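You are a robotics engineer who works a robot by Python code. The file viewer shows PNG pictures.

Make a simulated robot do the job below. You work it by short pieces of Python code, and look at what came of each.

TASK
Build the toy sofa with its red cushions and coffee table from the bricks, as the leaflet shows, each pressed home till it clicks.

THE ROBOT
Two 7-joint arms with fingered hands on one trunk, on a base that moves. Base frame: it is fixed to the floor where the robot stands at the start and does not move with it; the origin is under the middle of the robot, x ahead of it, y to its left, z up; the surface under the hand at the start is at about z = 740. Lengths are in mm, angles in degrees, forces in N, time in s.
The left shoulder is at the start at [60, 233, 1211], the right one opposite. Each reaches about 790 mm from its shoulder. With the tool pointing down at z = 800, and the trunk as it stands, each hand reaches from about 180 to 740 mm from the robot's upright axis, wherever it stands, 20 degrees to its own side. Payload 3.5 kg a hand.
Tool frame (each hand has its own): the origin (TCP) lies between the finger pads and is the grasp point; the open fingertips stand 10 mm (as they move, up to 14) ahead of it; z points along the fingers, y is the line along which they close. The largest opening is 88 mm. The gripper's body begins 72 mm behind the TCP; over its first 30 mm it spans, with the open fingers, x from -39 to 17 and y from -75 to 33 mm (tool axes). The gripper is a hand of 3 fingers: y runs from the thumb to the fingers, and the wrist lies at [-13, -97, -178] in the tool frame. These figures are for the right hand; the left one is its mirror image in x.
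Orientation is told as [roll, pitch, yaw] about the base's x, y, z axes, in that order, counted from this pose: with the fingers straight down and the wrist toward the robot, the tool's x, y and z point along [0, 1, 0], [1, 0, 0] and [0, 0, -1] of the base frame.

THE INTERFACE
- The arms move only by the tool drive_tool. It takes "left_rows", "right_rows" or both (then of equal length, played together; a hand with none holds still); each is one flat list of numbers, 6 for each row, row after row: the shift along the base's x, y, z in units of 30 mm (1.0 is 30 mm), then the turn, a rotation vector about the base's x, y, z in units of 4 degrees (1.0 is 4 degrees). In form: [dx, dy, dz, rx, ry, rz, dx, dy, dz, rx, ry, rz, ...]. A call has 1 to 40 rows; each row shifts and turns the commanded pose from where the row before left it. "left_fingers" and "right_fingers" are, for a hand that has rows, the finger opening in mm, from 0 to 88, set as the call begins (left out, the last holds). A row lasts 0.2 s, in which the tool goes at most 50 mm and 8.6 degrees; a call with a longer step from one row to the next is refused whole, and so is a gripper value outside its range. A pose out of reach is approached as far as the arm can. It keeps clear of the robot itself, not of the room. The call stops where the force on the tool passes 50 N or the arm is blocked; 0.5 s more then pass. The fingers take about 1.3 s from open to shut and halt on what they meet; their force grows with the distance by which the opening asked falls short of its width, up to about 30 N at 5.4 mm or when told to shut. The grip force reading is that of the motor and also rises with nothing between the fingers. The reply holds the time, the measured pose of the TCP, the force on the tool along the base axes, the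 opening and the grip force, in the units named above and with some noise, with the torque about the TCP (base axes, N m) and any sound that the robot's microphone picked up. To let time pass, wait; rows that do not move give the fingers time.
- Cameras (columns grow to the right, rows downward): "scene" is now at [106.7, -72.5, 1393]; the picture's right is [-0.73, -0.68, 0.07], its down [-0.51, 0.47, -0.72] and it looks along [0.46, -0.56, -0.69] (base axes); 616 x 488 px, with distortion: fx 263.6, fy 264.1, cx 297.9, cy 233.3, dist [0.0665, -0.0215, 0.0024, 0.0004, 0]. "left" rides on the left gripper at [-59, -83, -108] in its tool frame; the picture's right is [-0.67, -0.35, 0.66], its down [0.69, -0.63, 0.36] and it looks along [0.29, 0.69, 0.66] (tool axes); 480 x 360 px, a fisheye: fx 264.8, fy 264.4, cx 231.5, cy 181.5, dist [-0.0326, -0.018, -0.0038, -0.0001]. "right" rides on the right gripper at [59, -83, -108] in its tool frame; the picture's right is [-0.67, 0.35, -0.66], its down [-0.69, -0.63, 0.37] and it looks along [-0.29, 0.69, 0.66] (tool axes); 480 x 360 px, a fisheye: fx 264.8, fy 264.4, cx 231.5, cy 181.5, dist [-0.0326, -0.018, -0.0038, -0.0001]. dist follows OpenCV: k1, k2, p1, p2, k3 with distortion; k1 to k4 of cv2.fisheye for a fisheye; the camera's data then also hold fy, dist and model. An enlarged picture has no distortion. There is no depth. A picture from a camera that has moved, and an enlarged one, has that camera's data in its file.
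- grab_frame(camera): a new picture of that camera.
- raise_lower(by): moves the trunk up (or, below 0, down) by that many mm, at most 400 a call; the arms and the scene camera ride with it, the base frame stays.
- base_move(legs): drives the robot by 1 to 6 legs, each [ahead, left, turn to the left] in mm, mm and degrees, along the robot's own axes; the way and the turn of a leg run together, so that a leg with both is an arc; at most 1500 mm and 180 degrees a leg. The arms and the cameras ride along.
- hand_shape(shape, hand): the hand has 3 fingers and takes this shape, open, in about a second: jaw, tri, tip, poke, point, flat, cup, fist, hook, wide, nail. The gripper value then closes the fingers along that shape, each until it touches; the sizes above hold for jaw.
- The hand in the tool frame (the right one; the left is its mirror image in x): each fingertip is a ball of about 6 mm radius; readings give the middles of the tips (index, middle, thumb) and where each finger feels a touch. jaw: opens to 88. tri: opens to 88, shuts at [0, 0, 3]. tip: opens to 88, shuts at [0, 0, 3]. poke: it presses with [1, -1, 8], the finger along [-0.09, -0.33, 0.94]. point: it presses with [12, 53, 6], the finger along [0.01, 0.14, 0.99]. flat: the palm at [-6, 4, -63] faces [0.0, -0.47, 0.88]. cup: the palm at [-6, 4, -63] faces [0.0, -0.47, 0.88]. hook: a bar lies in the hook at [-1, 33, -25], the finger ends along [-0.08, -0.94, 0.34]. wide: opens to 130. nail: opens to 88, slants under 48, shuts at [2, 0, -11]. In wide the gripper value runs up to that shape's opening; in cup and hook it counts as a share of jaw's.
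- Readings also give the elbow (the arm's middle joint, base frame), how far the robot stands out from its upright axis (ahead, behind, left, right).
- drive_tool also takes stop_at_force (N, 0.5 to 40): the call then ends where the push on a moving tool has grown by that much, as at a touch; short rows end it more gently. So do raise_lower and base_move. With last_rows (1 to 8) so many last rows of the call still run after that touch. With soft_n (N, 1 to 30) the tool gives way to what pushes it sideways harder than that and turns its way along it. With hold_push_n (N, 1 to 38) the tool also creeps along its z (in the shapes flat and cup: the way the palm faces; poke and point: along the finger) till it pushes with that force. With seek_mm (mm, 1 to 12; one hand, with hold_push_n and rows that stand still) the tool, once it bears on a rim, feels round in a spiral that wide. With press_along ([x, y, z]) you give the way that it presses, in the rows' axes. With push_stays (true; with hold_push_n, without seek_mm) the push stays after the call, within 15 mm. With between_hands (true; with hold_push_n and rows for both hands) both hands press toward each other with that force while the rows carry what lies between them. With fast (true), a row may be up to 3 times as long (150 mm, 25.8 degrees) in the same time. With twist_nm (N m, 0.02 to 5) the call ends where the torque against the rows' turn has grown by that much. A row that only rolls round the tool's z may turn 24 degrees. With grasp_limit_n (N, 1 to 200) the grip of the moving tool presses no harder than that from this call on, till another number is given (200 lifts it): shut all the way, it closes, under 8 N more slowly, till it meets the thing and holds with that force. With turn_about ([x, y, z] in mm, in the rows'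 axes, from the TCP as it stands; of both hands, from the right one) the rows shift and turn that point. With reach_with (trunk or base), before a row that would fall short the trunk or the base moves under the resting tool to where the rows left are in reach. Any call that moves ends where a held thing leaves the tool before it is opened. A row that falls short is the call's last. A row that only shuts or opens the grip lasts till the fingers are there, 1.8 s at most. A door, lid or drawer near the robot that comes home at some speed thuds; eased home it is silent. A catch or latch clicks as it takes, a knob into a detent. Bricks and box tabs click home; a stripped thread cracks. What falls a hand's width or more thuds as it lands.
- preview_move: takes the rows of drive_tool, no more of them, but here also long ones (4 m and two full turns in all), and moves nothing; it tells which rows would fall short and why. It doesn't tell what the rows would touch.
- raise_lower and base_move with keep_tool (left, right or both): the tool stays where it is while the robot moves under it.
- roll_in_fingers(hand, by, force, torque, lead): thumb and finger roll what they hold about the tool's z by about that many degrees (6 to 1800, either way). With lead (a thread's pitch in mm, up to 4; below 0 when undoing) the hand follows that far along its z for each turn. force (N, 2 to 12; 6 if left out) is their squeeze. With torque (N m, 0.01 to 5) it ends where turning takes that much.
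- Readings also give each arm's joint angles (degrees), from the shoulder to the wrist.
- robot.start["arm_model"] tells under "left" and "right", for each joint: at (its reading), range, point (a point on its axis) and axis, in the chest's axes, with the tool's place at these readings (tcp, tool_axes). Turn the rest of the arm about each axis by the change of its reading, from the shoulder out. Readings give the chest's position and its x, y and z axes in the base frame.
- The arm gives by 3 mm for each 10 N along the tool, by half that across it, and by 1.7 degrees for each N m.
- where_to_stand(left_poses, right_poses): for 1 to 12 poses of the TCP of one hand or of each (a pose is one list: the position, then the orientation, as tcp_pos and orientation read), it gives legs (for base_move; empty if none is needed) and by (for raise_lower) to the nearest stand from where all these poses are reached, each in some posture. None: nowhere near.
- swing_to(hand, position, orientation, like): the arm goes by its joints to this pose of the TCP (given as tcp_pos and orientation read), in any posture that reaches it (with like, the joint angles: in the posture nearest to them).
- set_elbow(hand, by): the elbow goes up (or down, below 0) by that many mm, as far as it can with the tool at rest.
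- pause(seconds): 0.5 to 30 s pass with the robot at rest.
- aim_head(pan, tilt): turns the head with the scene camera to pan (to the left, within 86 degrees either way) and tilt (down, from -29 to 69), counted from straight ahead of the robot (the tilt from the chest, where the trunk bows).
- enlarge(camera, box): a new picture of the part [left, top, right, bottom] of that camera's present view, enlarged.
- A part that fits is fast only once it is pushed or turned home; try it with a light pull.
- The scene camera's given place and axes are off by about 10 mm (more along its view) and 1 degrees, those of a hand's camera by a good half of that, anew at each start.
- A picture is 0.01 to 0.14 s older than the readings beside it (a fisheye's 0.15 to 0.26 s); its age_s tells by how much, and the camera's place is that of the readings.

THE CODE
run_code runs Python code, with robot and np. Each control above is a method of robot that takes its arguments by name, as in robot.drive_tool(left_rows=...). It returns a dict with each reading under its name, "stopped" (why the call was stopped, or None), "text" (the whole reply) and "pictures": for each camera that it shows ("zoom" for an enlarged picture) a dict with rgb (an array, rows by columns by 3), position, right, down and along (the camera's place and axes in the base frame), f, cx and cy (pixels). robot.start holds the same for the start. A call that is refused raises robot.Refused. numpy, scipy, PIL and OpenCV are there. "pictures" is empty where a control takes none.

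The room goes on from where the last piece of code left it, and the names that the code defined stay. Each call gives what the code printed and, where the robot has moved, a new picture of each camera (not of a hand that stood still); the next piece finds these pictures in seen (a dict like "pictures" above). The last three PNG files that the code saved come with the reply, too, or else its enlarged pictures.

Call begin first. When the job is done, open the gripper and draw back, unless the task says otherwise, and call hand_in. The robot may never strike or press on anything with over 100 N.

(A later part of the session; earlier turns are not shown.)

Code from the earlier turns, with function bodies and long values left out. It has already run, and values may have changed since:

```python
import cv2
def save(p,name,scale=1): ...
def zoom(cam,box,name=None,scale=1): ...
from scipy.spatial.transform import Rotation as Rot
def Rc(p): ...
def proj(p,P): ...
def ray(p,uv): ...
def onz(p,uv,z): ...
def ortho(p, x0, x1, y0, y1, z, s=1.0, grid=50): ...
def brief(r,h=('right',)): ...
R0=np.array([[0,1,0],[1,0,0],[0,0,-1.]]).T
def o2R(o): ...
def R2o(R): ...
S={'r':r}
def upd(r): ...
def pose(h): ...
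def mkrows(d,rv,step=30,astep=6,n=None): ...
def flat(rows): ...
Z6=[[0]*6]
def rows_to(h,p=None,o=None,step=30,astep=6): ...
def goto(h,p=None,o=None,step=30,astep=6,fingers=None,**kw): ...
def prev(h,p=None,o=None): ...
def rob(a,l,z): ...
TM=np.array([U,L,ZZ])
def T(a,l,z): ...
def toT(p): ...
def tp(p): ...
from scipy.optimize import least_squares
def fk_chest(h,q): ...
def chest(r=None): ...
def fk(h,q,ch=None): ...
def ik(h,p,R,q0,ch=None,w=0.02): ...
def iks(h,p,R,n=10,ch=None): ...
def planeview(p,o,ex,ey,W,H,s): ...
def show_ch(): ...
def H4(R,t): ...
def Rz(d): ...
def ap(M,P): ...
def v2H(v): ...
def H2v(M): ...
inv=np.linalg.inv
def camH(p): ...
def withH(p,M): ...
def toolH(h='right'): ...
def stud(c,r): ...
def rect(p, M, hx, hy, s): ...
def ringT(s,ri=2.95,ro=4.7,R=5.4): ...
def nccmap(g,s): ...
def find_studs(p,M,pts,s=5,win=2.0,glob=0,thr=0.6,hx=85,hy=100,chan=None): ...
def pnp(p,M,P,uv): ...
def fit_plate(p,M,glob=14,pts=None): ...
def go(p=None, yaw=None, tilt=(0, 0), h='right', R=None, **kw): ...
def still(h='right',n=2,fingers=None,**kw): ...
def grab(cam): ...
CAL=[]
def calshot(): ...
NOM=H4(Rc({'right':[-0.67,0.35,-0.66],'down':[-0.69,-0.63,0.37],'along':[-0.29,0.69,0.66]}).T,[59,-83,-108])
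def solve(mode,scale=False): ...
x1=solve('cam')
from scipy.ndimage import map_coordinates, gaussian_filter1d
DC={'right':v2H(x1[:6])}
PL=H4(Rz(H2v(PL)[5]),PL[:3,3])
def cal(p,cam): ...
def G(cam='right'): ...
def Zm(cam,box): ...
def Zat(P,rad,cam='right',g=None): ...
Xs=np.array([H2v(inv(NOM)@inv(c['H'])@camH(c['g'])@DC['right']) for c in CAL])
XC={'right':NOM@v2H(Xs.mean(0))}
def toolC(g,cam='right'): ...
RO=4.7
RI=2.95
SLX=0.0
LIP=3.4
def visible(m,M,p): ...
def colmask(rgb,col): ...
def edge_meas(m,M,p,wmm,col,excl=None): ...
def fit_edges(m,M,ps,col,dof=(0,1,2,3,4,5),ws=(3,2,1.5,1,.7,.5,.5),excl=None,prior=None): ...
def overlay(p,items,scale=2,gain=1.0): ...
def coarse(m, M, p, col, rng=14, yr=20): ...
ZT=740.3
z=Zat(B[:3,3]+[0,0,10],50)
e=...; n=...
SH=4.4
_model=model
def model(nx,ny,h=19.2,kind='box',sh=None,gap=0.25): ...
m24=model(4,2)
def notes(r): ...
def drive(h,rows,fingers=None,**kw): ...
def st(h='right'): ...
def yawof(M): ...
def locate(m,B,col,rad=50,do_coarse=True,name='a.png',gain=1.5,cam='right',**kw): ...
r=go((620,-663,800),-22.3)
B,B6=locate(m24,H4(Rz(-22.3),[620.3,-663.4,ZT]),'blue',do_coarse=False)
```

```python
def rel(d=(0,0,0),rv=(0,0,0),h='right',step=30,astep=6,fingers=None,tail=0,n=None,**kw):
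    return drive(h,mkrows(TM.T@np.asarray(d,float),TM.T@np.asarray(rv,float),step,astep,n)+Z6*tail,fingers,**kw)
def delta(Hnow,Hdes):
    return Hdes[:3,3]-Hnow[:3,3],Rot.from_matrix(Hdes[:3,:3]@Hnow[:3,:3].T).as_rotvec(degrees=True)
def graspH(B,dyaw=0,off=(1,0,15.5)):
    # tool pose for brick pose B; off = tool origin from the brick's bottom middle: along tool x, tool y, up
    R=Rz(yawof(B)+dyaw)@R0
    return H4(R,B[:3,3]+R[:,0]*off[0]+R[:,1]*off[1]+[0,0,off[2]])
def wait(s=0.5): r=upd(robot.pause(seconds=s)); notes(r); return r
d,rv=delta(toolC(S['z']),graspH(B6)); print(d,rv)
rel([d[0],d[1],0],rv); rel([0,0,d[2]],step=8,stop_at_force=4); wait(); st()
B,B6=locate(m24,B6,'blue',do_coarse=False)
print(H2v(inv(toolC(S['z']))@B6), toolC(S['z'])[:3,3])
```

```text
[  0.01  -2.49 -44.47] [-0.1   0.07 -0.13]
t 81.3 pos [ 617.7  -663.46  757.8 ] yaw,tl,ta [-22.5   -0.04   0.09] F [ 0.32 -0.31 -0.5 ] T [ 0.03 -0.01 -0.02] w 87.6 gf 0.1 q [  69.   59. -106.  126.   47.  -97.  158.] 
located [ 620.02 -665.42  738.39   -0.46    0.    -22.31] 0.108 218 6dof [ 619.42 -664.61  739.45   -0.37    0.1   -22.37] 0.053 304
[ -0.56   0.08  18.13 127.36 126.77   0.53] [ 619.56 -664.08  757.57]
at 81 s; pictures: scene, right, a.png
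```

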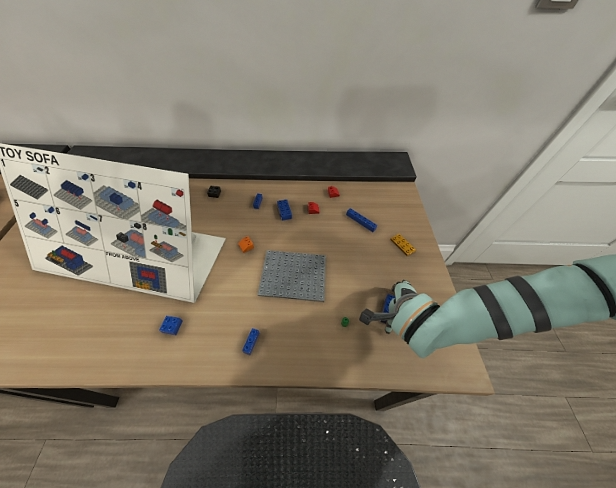

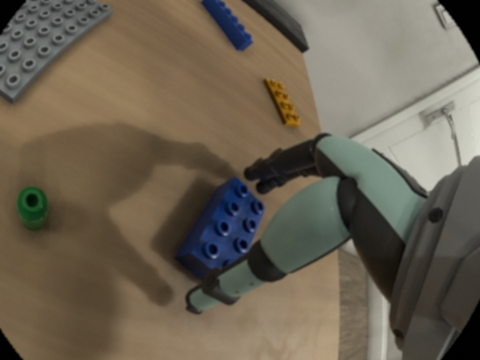

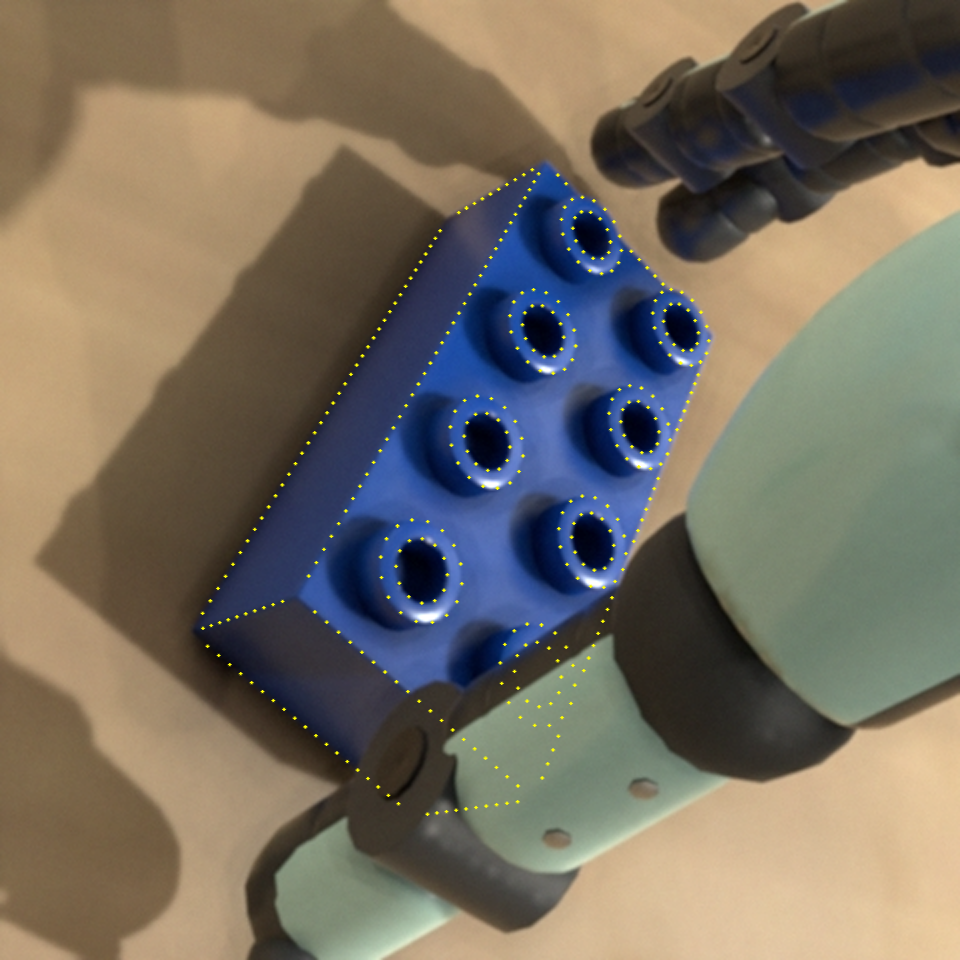

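```python
rel([0,0,-3],tail=2); st()
r=still(n=1,fingers=0); wait(); st(); print(r['right_fingertips']); print(r['text'])
rel([0,0,40],step=10); wait(); st()
BT=inv(toolC(S['z']))@B6; BT[2,3]=15.5
def inhand(m,BT,col,rad=45,name='a.png',ws=(3,2,1.5,1,.7,.5,.5),gain=1.5,cam='right',**kw):
    g=G(cam); Ht=toolC(g,cam); z=Zat(ap(Ht@BT,[0,0,10]),rad,cam,g)
    B6,e,n=fit_edges(m,Ht@BT,z,col,ws=ws,**kw); BT2=inv(Ht)@B6
    v=H2v(H4(R0,[0,0,0])@BT2)
    print('in hand (y,x,-z | rot):',v,round(e,3),n); S['z']=z; S['g']=g
    if name: save(overlay(z,[(m,B6)],2,gain),name)
    return BT2
BT=inhand(m24,BT,'blue')
```

```text
t 81.9 pos [ 618.82 -664.23  753.9 ] yaw,tl,ta [-22.5   -0.04   0.09] F [-0.4  -0.36  0.6 ] T [-0.02 -0.01  0.02] w 87.6 gf 0.0 q [  69.   59. -106.  126.   46.  -96.  158.] 
t 84.3 pos [ 618.85 -664.33  754.  ] yaw,tl,ta [-22.5   -0.04   0.09] F [-0.34 -0.23  0.2 ] T [ 0.01  0.03 -0.03] w 50.7 gf 29.8 q [  69.   59. -106.  126.   46.  -96.  158.] 
[[4.8, 34.7, 3.0], [-9.4, 36.7, 3.3], [-0.3, -34.5, 3.6]]
t: 83.8
left_tcp_pos: [505.7, -241.4, 1118.2]
left_orientation: [0.0, 0.0, -19.7]
left_force: [-0.5, -0.5, -0.3]
left_mean force: [0.22, 0.1, -0.06]
left_torque: [0.04, 0.01, 0.01]
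left_grip_width: 87.5
left_gripper_force: 0.1
left_shape: jaw
left_fingertips: [[-4.5, 48.7, 1.4], [9.1, 49.3, 3.4], [0.2, -50.4, 1.2]]
left_joint angles: [67.0, 142.5, -51.3, 138.2, 126.4, -53.1, 38.8]
left_elbow: [177.8, -42.1, 1328.7]
right_tcp_pos: [361.6, -832.7, 753.9]
right_orientation: [0.1, 0.0, -42.0]
right_force: [0.3, 0.0, 0.5]
right_mean force: [0.09, -0.04, 0.11]
right_torque: [0.03, 0.03, 0.04]
right_grip_width: 55.4
right_gripper_force: 30.3
right_shape: jaw
right_fingertips: [[4.8, 34.7, 3.0], [-9.4, 36.7, 3.3], [-0.3, -34.5, 3.6]]
right_touch: [[4.4, 33.1, 2.7], [-8.1, 32.8, 3.0], [-0.6, -31.0, 2.6]]
right_joint angles: [68.6, 59.0, -105.7, 125.6, 46.3, -96.2, 158.4]
right_elbow: [196.3, -1003.1, 1096.8]
right joints allow a turn about the tool's z of: [20.0, -340.0]
trunk travel left (down, up): [-234.0, 221.0]
robot x, y, heading: [69.8, -493.5, -18.7]
stands out: [440.0, 263.0, 536.0, 511.0]
chest position: [82.5, -498.2, 1157.4]
chest axes: [[0.9372, -0.3231, -0.1316], [0.3259, 0.9454, -0.0004], [0.1246, -0.0425, 0.9913]]
head pan, tilt: [0.1, 45.0]
t 86.0 pos [ 620.03 -664.65  794.4 ] yaw,tl,ta [-22.5   -0.04   0.09] F [ 0.16 -0.16  0.5 ] T [ 0.02  0.02 -0.02] w 49.0 gf 29.8 q [  72.   63. -103.  132.   52. -100.  157.] 
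in hand (y,x,-z | rot): [  1.86  -0.21 -15.03   0.03  -0.1    0.15] 0.043 268
at 86 s; pictures: scene, right, a.png
```

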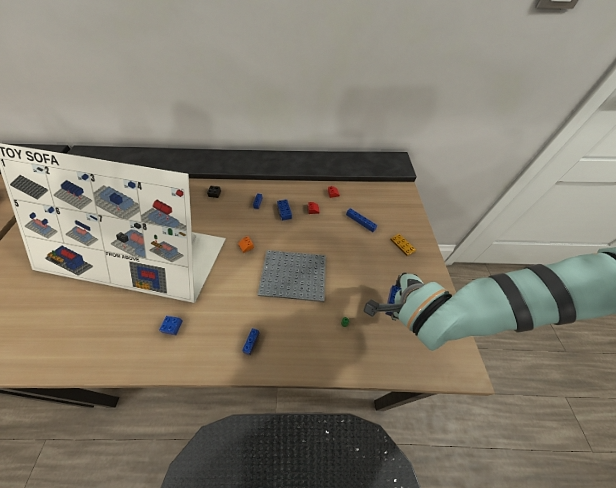

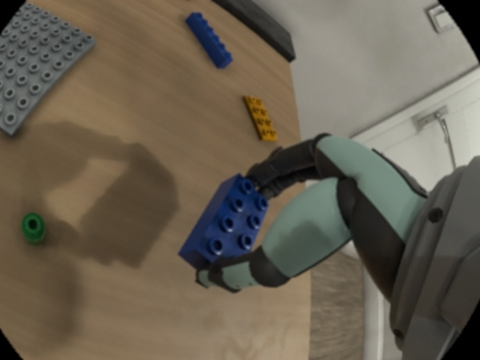

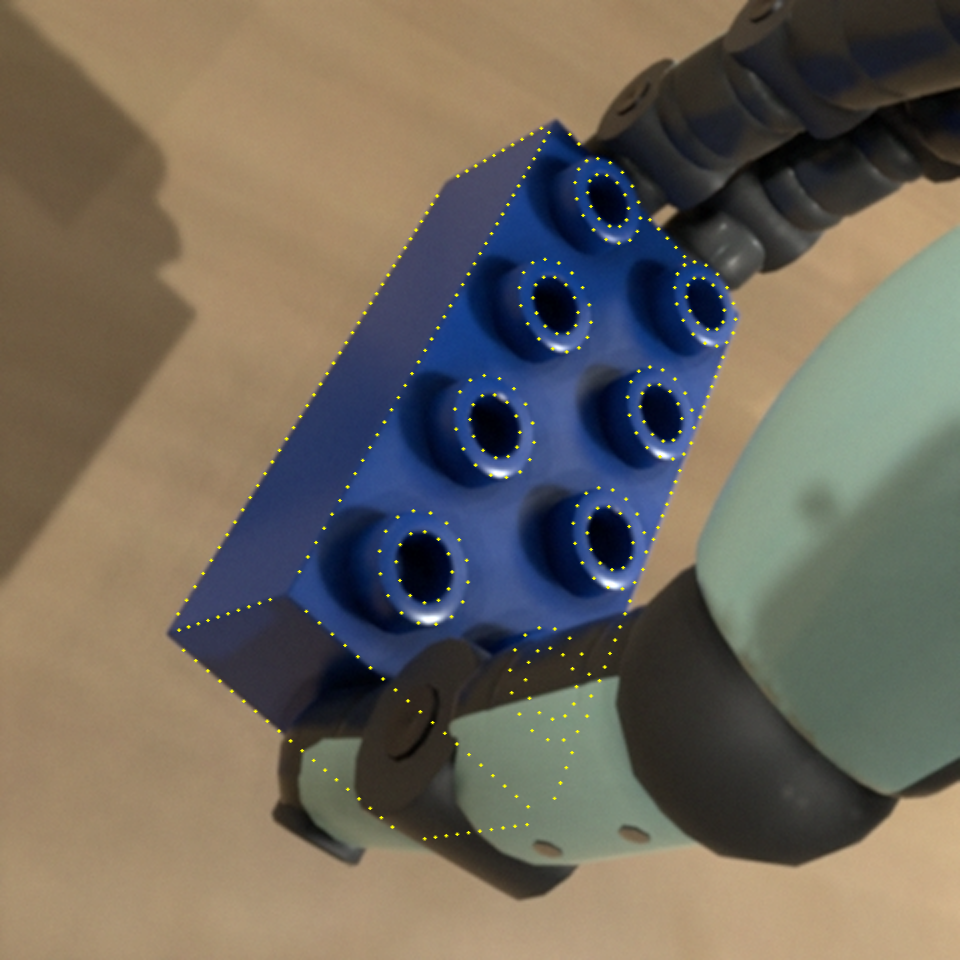

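```python
def target(c,r,level=0,yaw=0): return H4(Rz(yaw),stud(c,r)+[0,0,-SH+level])
COVER=set()
def plate_now(g=None,cam='right',rad=75,ctr=None,glob=4,name=None):
    global PL
    g=g or G(cam); z=Zat(ap(PL,[0,0,0]) if ctr is None else ctr,rad,cam,g)
    pts=np.array([stud(c,r) for r in range(8) for c in range(10) if (c,r) not in COVER])
    a=cv2.GaussianBlur(np.asarray(z['rgb'],np.float32),(0,0),2)+3; grey=(a.max(2)/a.min(2)<1.28)
    grey=cv2.erode(grey.astype(np.uint8),np.ones((9,9)))>0
    M=PL
    for it in range(3):
        idx,uv,im,out=find_studs(z,M,pts,glob=glob if it==0 else 0,win=2.0 if it==0 else 1.2,thr=.68)
        k=grey[np.clip(uv[:,1].round().astype(int),0,grey.shape[0]-1),np.clip(uv[:,0].round().astype(int),0,grey.shape[1]-1)]
        idx,uv=idx[k],uv[k]
        if len(idx)<6: print('too few studs',len(idx)); return None
        M,e=pnp(z,M,pts[idx],uv)
        k=np.linalg.norm(proj(z,ap(M,pts[idx]))-uv,axis=1)<1.2
        idx,uv=idx[k],uv[k]; M,e=pnp(z,M,pts[idx],uv)
    print('plate',H2v(M),round(e,2),len(idx))
    if name:
        o=np.ascontiguousarray(cv2.resize(np.clip(z['rgb']*1.5,0,255).astype(np.uint8),None,fx=2,fy=2,interpolation=cv2.INTER_CUBIC))
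        for u,v in uv*2+.5: cv2.circle(o,(int(u),int(v)),2,(255,255,0),-1)
        save(o,name)
    S['zp']=z
    return M
def measure(m,col,TG,name='a.png',pname='b.png',ws=(1.5,1,.7,.5,.5),rad=45,prad=75,**kw):
    global BT
    BT=inhand(m,BT,col,ws=ws,name=name,rad=rad,**kw); g=S['g']; Ht=toolC(g)
    M=plate_now(g,name=pname,rad=prad,ctr=ap(PL,TG[:3,3]*.5))
    E=H2v(inv(M@TG)@Ht@BT); print('ERR brick vs target',E); S['M']=M; S['Ht']=Ht; S['E']=E
    return E
def correct(TG,hz,**kw):
    d,rv=delta(S['Ht'],S['M']@TG@H4(np.eye(3),[0,0,hz])@inv(BT)); print('  corr',d,rv)
    return rel(d,rv,step=10,tail=2,**kw)
def hover(TG,hz,via=None):
    Hd=PL@TG@H4(np.eye(3),[0,0,hz])@inv(BT)
    r=go(Hd[:3,3],R=Hd[:3,:3]); wait(); st()
TG=target(6.5,2.5)
hover(TG,35); measure(m24,'blue',TG)
```

```text
t 88.7 pos [ 723.18 -469.74  794.6 ] yaw,tl,ta [-4.5  -0.18 -0.31] F [-1.05  0.58  0.8 ] T [ 0.02 -0.    0.02] w 48.3 gf 30.2 q [ 82.  31. -96.  99.  60. -88. 134.] 
in hand (y,x,-z | rot): [  1.39   0.13 -14.98   0.55   0.02   0.59] 0.052 293
plate [ 711.99 -439.72  749.97   -0.06    0.3    -4.72] 0.21 47
ERR brick vs target [ 1.42  2.77 33.45  0.2  -0.46  0.68]
at 89 s; pictures: scene, right, a.png, b.png
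```

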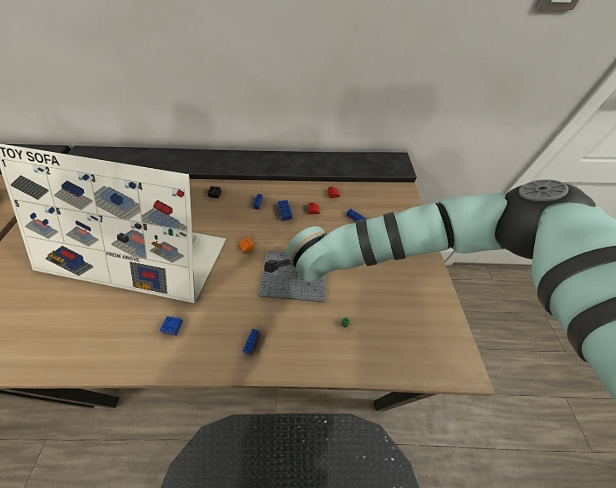

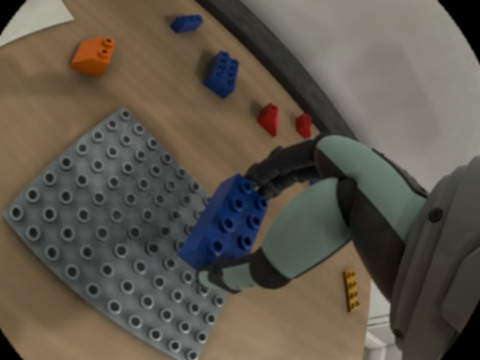

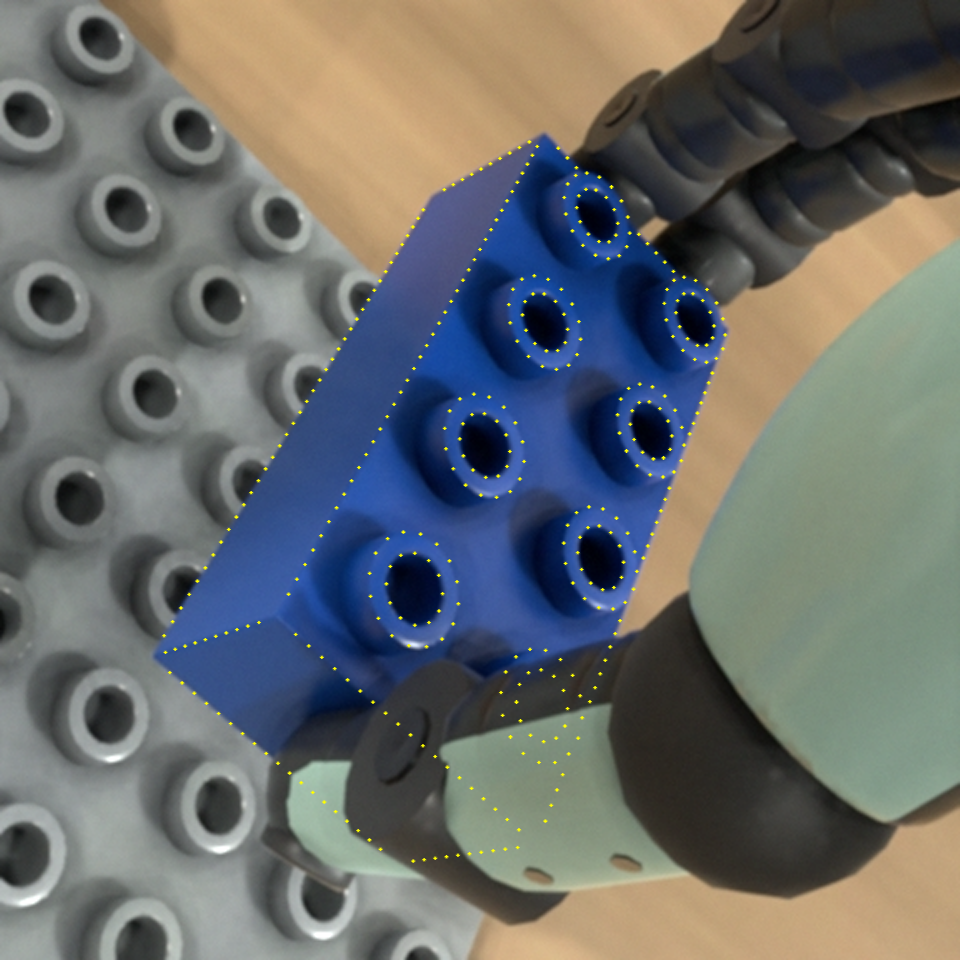

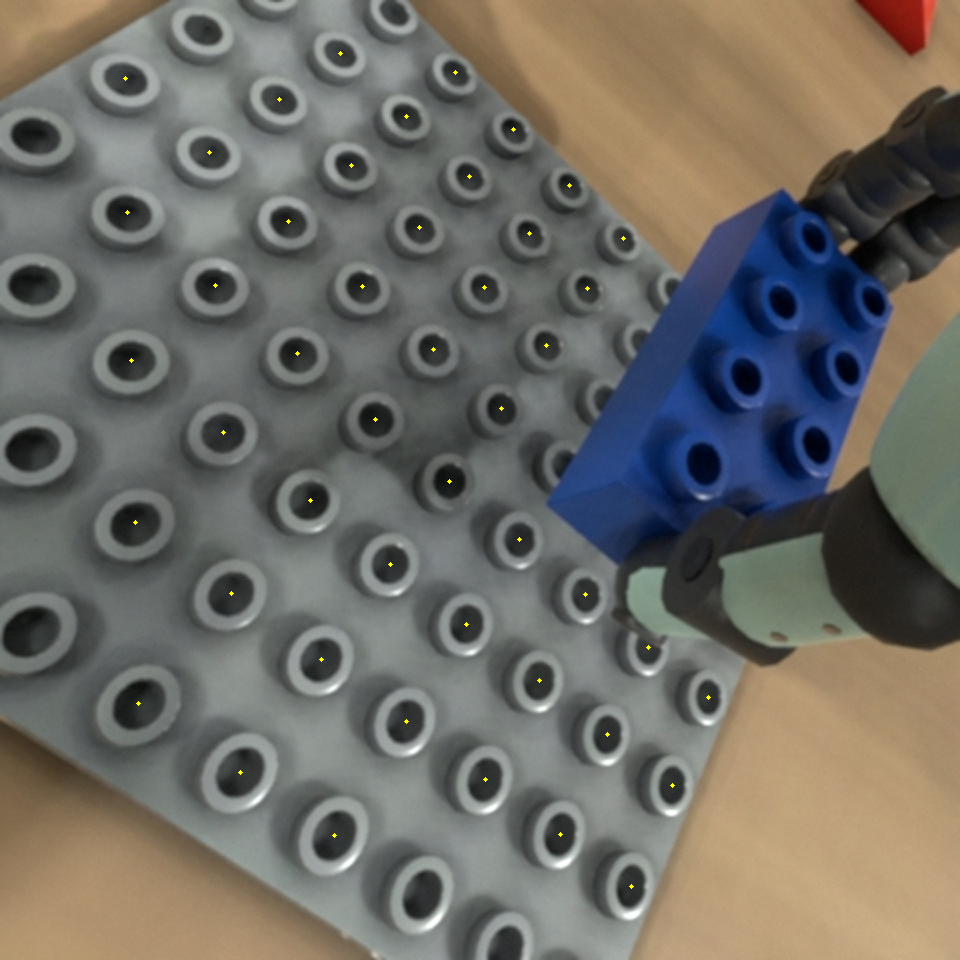

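```python
correct(TG,9); wait(); st(); measure(m24,'blue',TG)
correct(TG,7); wait(); st(); measure(m24,'blue',TG)
```

```text
corr [ -1.65  -2.6  -24.42] [-0.17  0.47 -0.68]
t 90.3 pos [ 722.23 -471.24  771.8 ] yaw,tl,ta [-5.1   0.42 -0.16] F [-0.36  0.4  -0.5 ] T [ 0.05 -0.   -0.01] w 48.3 gf 30.1 q [ 79.  30. -97.  96.  58. -86. 133.] 
in hand (y,x,-z | rot): [  1.21   0.19 -14.78   0.6    0.03   0.59] 0.043 302
plate [ 711.1  -438.46  750.55   -0.11    0.21   -4.79] 0.28 45
ERR brick vs target [-1.1   0.71 10.43  0.56  0.31  0.16]
  corr [ 0.96 -0.65 -3.44] [-0.59 -0.26 -0.16]
t 91.5 pos [ 722.13 -472.45  766.9 ] yaw,tl,ta [-5.5   0.3  -1.08] F [ 0.17 -0.47 -0.2 ] T [ 0.01 -0.02 -0.02] w 48.3 gf 30.3 q [ 79.  29. -97.  95.  58. -86. 134.] 
in hand (y,x,-z | rot): [  1.21   0.23 -14.8    0.6    0.07   0.59] 0.042 296
plate [ 710.99 -439.5   750.63   -0.16    0.27   -4.71] 0.27 45
ERR brick vs target [ 0.21 -0.35  5.85 -0.35  0.02 -0.22]
at 92 s; pictures: scene, right, a.png, b.png
```

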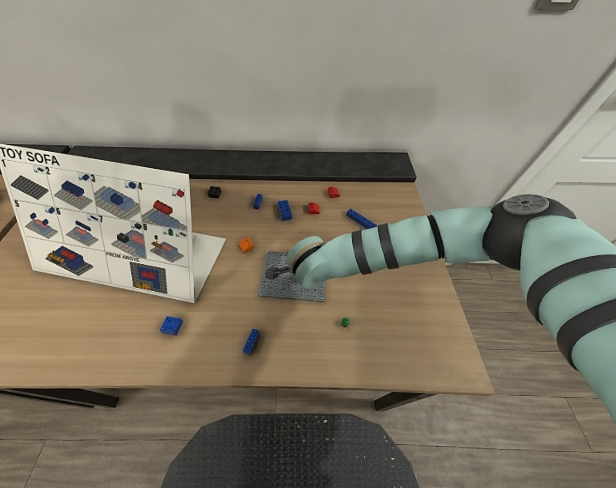

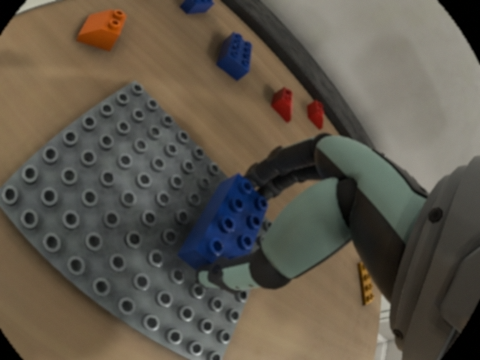

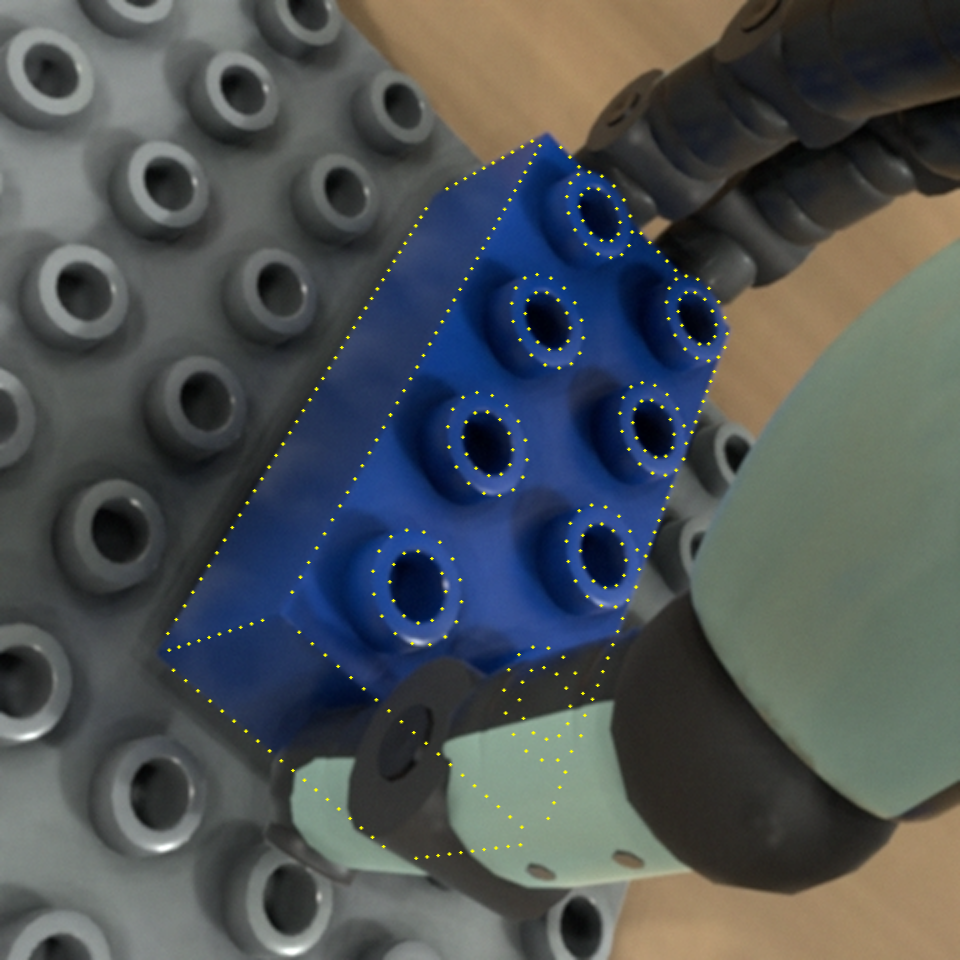

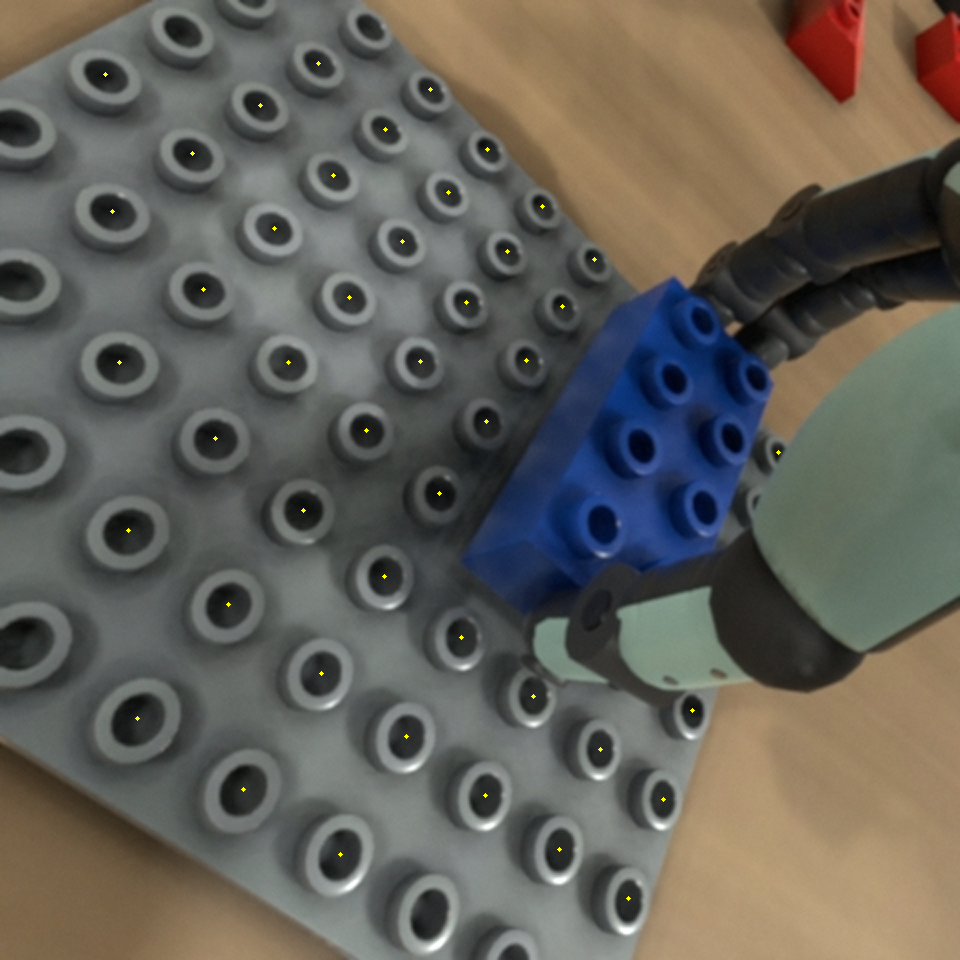

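```python
for i in range(4):
    r=rel([0,0,-1.5],tail=2); st(); measure(m24,'blue',TG)
    if 'click' in r['text']: break
```

```text
t 92.2 pos [ 722.91 -472.28  765.  ] yaw,tl,ta [-5.5   0.3  -1.08] F [-0.25 -0.19  0.  ] T [-0.02  0.   -0.02] w 48.3 gf 29.9 q [ 78.  29. -97.  95.  58. -86. 133.] 
in hand (y,x,-z | rot): [  1.28   0.21 -14.89   0.58   0.04   0.59] 0.046 293
plate [ 709.83 -439.55  750.67   -0.2     0.31   -4.8 ] 0.27 43
ERR brick vs target [ 0.18 -0.48  4.18 -0.33 -0.03 -0.18]
t 92.9 pos [ 722.28 -472.29  764.6 ] yaw,tl,ta [-5.5   0.2  -1.09] F [-0.96  0.61  0.4 ] T [ 0.02 -0.05  0.  ] w 48.3 gf 30.2 q [ 79.  29. -98.  95.  58. -86. 134.] 
in hand (y,x,-z | rot): [  1.24   0.21 -14.84   0.56   0.04   0.58] 0.047 292
plate [ 710.16 -439.43  750.27   -0.09    0.35   -4.78] 0.26 43
ERR brick vs target [ 0.15 -0.67  3.69 -0.35 -0.06 -0.19]
t 93.6 pos [ 723.65 -472.55  764.2 ] yaw,tl,ta [-5.5   0.2  -1.09] F [ 0.52 -0.88  1.9 ] T [-0.01 -0.05 -0.05] w 48.3 gf 30.0 q [ 79.  29. -98.  95.  58. -86. 134.] 
in hand (y,x,-z | rot): [  1.33   0.02 -14.77   0.19  -0.02   0.7 ] 0.045 289
plate [ 710.87 -438.83  751.3    -0.17    0.22   -5.  ] 0.26 43
ERR brick vs target [ 0.71 -0.57  2.72 -0.76 -0.17  0.1 ]
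t 94.3 pos [ 722.98 -472.46  762.8 ] yaw,tl,ta [-5.4   0.2  -1.09] F [ 1.24 -0.2   5.7 ] T [0.02 0.02 0.1 ] w 48.2 gf 30.0 q [ 79.  29. -98.  95.  57. -85. 134.] 
in hand (y,x,-z | rot): [  1.25   0.06 -14.35   0.7   -0.04   0.64] 0.047 290
plate [ 710.87 -438.74  751.29   -0.16    0.21   -4.94] 0.26 43
ERR brick vs target [ 0.65 -0.58  2.67 -0.21 -0.23  0.07]
at 94 s; pictures: scene, right, a.png, b.png
```

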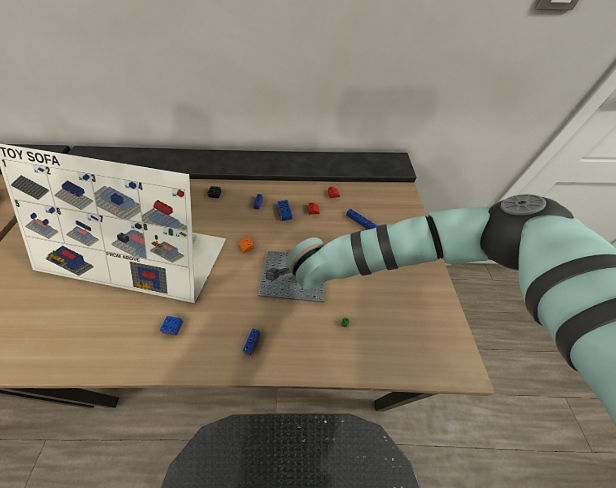

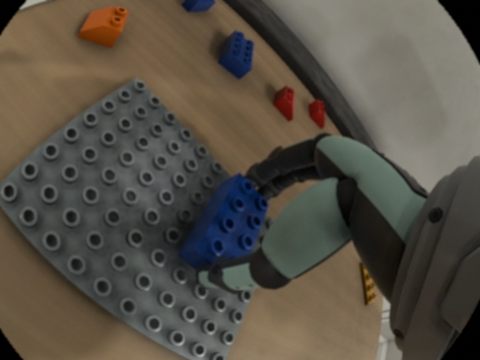

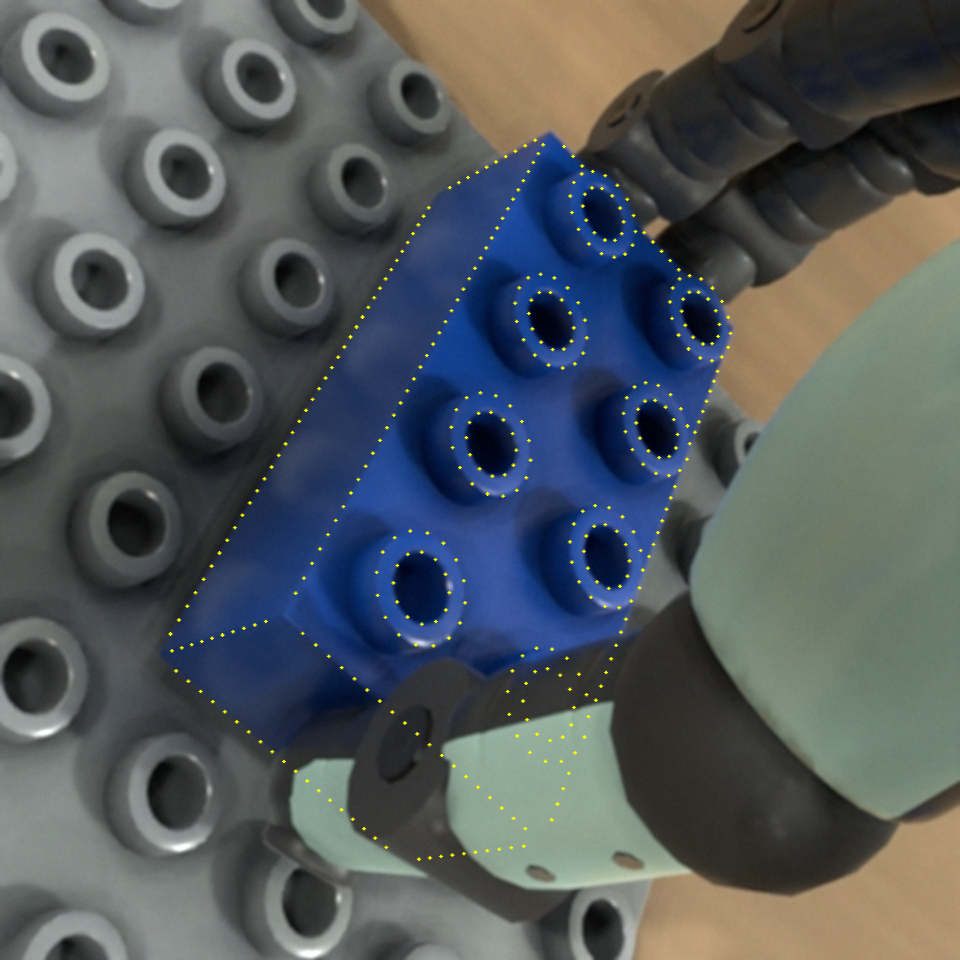

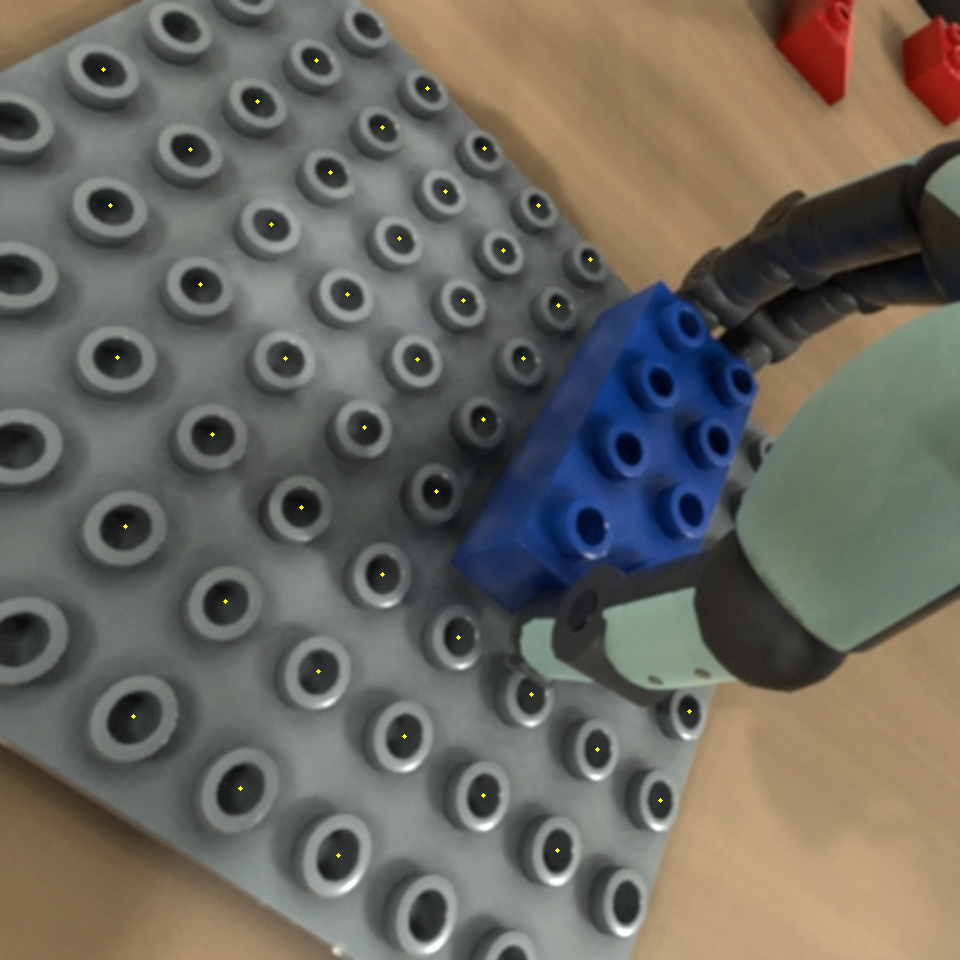

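```python
for i in range(5):
    r=rel([0,0,-1.5],tail=2); st(); measure(m24,'blue',TG)
    if 'click' in r['text'] or r['right_force'][2]>30: break
```

```text
t 95.0 pos [ 723.08 -472.43  762.7 ] yaw,tl,ta [-5.4   0.19 -0.99] F [ 0.96 -0.61  6.7 ] T [0.02 0.02 0.11] w 47.9 gf 30.2 q [ 79.  29. -98.  95.  57. -85. 134.] 
in hand (y,x,-z | rot): [  1.29  -0.14 -14.35   0.7   -0.14   0.45] 0.051 290
plate [ 710.93 -439.31  750.71   -0.17    0.23   -4.94] 0.26 43
ERR brick vs target [ 0.76 -0.58  2.5  -0.19 -0.33  0.03]
t 95.7 pos [ 723.08 -472.43  762.5 ] yaw,tl,ta [-5.4   0.09 -1.  ] F [ 0.33 -0.63  8.5 ] T [ 0.02 -0.    0.08] w 47.9 gf 29.9 q [ 79.  29. -98.  95.  57. -85. 134.] 
in hand (y,x,-z | rot): [  1.29  -0.19 -14.21   0.65  -0.17   0.45] 0.05 286
plate [ 710.97 -439.36  750.73   -0.17    0.22   -4.94] 0.27 43
ERR brick vs target [ 0.79 -0.57  2.36 -0.22 -0.37  0.02]
t 96.4 pos [ 722.3  -471.43  762.9 ] yaw,tl,ta [-5.3   0.09 -1.  ] F [-0.4   1.13 12.5 ] T [0.   0.   0.06] w 48.1 gf 29.9 q [ 79.  29. -98.  94.  57. -85. 133.] 
in hand (y,x,-z | rot): [  1.18  -0.03 -13.75   1.12  -0.13   0.38] 0.05 295
plate [ 709.73 -439.24  750.96   -0.21    0.32   -5.02] 0.27 43
ERR brick vs target [ 0.69 -0.59  2.37  0.27 -0.41 -0.01]
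t 97.2 pos [ 722.42 -471.18  762.4 ] yaw,tl,ta [-5.4   0.09 -1.  ] F [-1.18 -1.16 15.4 ] T [0.02 0.05 0.08] w 47.8 gf 30.0 q [ 79.  29. -98.  94.  57. -85. 133.] 
in hand (y,x,-z | rot): [  1.13  -0.23 -13.53   0.76  -0.16   0.44] 0.053 296
plate [ 709.8  -439.13  750.94   -0.24    0.3    -5.02] 0.27 43
ERR brick vs target [ 0.76 -0.62  2.17 -0.09 -0.45  0.01]
t 97.8 pos [ 722.94 -472.05  762.  ] yaw,tl,ta [-5.4   0.09 -1.  ] F [-0.6   0.21 18.2 ] T [-0.01  0.04  0.08] w 47.8 gf 30.1 q [ 78.  29. -98.  94.  57. -85. 133.] 
in hand (y,x,-z | rot): [  0.95  -0.12 -13.19   1.14  -0.18   0.42] 0.047 293
plate [ 710.51 -438.71  750.86   -0.12    0.27   -5.03] 0.27 43
ERR brick vs target [ 0.74 -0.6   2.07  0.31 -0.49  0.  ]
at 98 s; pictures: scene, a.png, b.png
```

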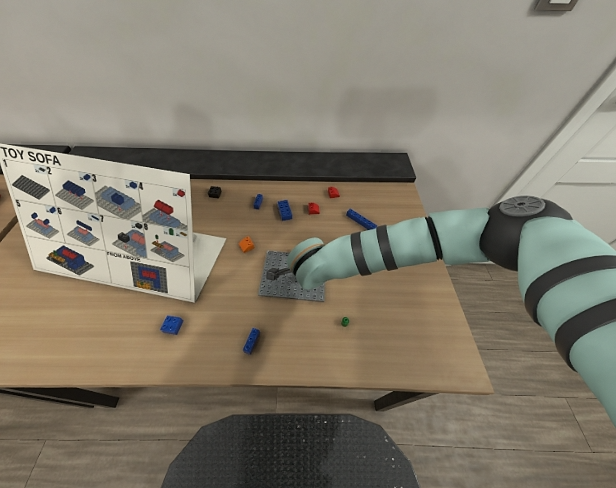

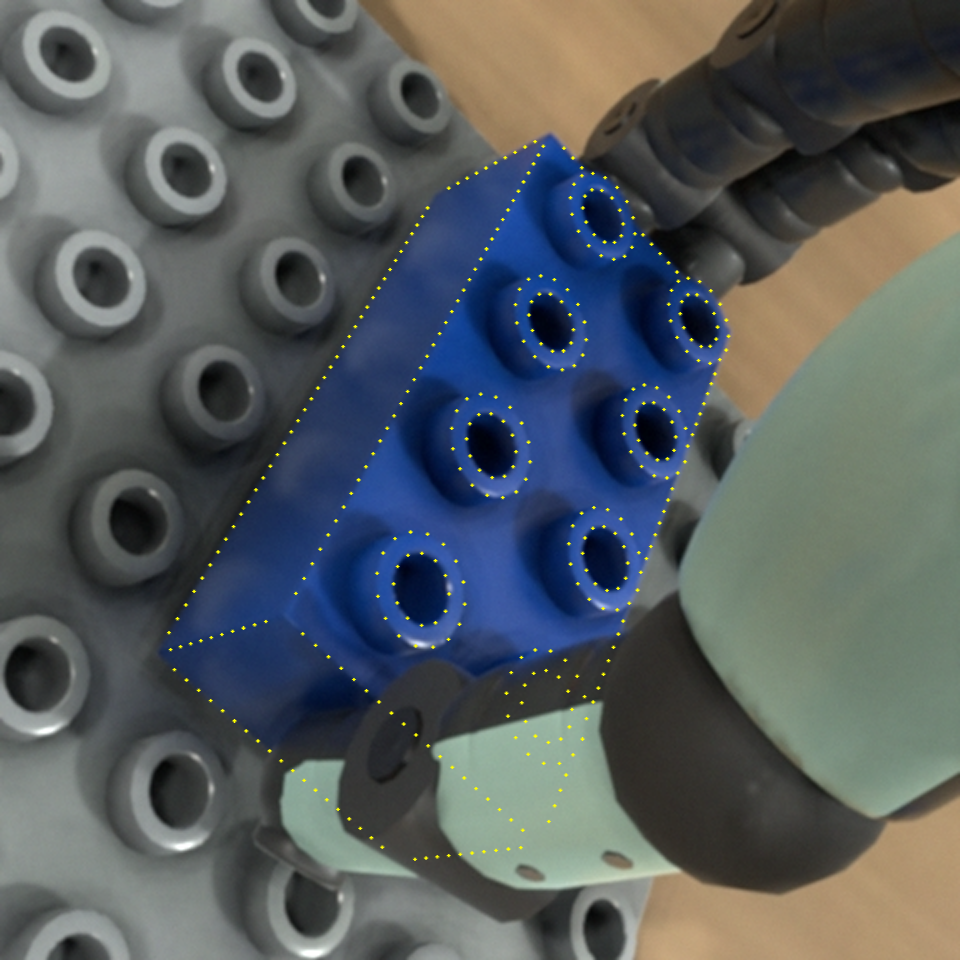

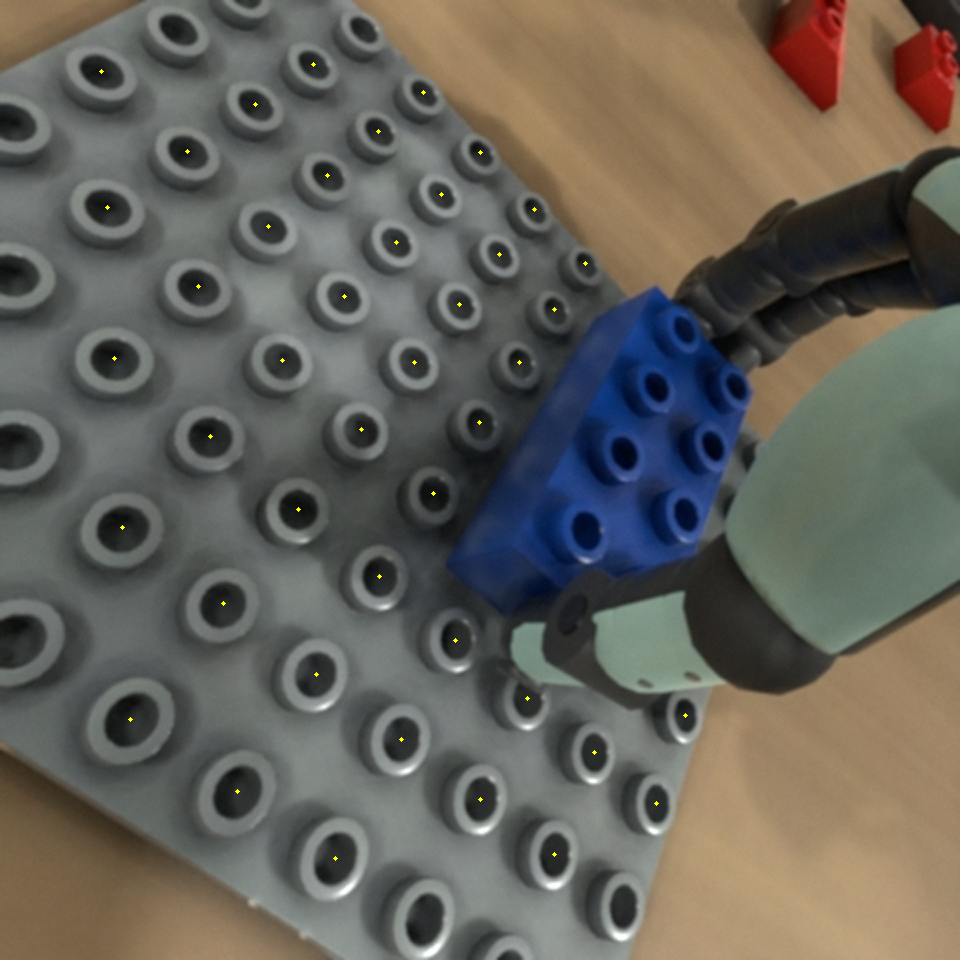

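```python
for i in range(5):
    r=rel([0,0,-1.5],tail=2); st(); measure(m24,'blue',TG)
    if 'click' in r['text'] or r['right_force'][2]>30: break
print(r['right_touch'],r['right_fingertips'])
```

```text
t 98.5 pos [ 722.08 -473.21  761.  ] yaw,tl,ta [-5.3   0.08 -0.9 ] F [-1.21  0.42 18.1 ] T [ 0.06 -0.01  0.09] w 47.8 gf 30.3 q [ 78.  29. -98.  94.  56. -85. 133.] 
in hand (y,x,-z | rot): [  1.03   0.1  -13.23   2.91  -0.33   0.46] 0.056 298
plate [ 710.9  -439.23  750.51   -0.11    0.24   -4.96] 0.26 42
ERR brick vs target [ 0.87 -0.68  0.35  2.13 -0.65  0.07]
t 99.2 pos [ 722.17 -472.86  760.7 ] yaw,tl,ta [-5.4  -0.11 -0.91] F [-2.16 -1.4  20.5 ] T [ 0.05 -0.06  0.08] w 47.7 gf 29.9 q [ 78.  28. -98.  94.  56. -85. 133.] 
in hand (y,x,-z | rot): [  1.    -0.19 -13.26   2.37  -0.2    0.53] 0.059 289
plate [ 711.06 -438.7   750.35   -0.2     0.22   -5.05] 0.27 42
ERR brick vs target [ 0.88 -0.66  0.07  1.61 -0.68  0.12]
t 99.9 pos [ 722.84 -471.77  759.7 ] yaw,tl,ta [-5.41 -0.31 -0.93] F [-1.99 -1.87 22.  ] T [ 0.02 -0.13  0.06] w 47.7 gf 30.0 q [ 78.  28. -98.  94.  56. -85. 134.] 
in hand (y,x,-z | rot): [  0.98  -0.52 -13.22   1.84  -0.18   0.56] 0.056 284
plate [ 710.76 -438.72  749.91   -0.13    0.27   -4.97] 0.29 42
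ERR brick vs target [ 0.93 -0.66 -0.11  1.08 -0.89  0.13]
t 100.6 pos [ 722.84 -471.77  759.6 ] yaw,tl,ta [-5.41 -0.41 -0.94] F [-2.23 -0.9  26.9 ] T [ 0.06 -0.11  0.03] w 47.7 gf 30.1 q [ 78.  28. -98.  94.  56. -85. 133.] 
in hand (y,x,-z | rot): [  0.92  -0.5  -13.12   1.78  -0.2    0.53] 0.055 281
plate [ 710.87 -438.74  749.95   -0.08    0.26   -4.94] 0.28 42
ERR brick vs target [ 0.84 -0.63 -0.1   1.03 -0.96  0.09]
t 101.3 pos [ 722.94 -471.74  759.5 ] yaw,tl,ta [-5.41 -0.41 -0.94] F [-0.95 -1.5  29.3 ] T [ 0.03 -0.06  0.05] w 47.5 gf 30.0 q [ 78.  28. -98.  94.  56. -85. 133.] 
in hand (y,x,-z | rot): [  0.88  -0.52 -13.11   1.77  -0.22   0.54] 0.054 283
plate [ 710.85 -438.82  749.98   -0.11    0.27   -4.95] 0.28 43
ERR brick vs target [ 0.89 -0.62 -0.14  1.07 -0.99  0.1 ]
[[5.7, 33.3, 4.8], [-8.9, 30.5, 2.9], [0.1, -32.5, 2.6]] [[4.3, 34.1, 3.1], [-8.5, 35.2, 2.5], [0.5, -35.2, 2.9]]
at 101 s; pictures: scene, a.png, b.png
```

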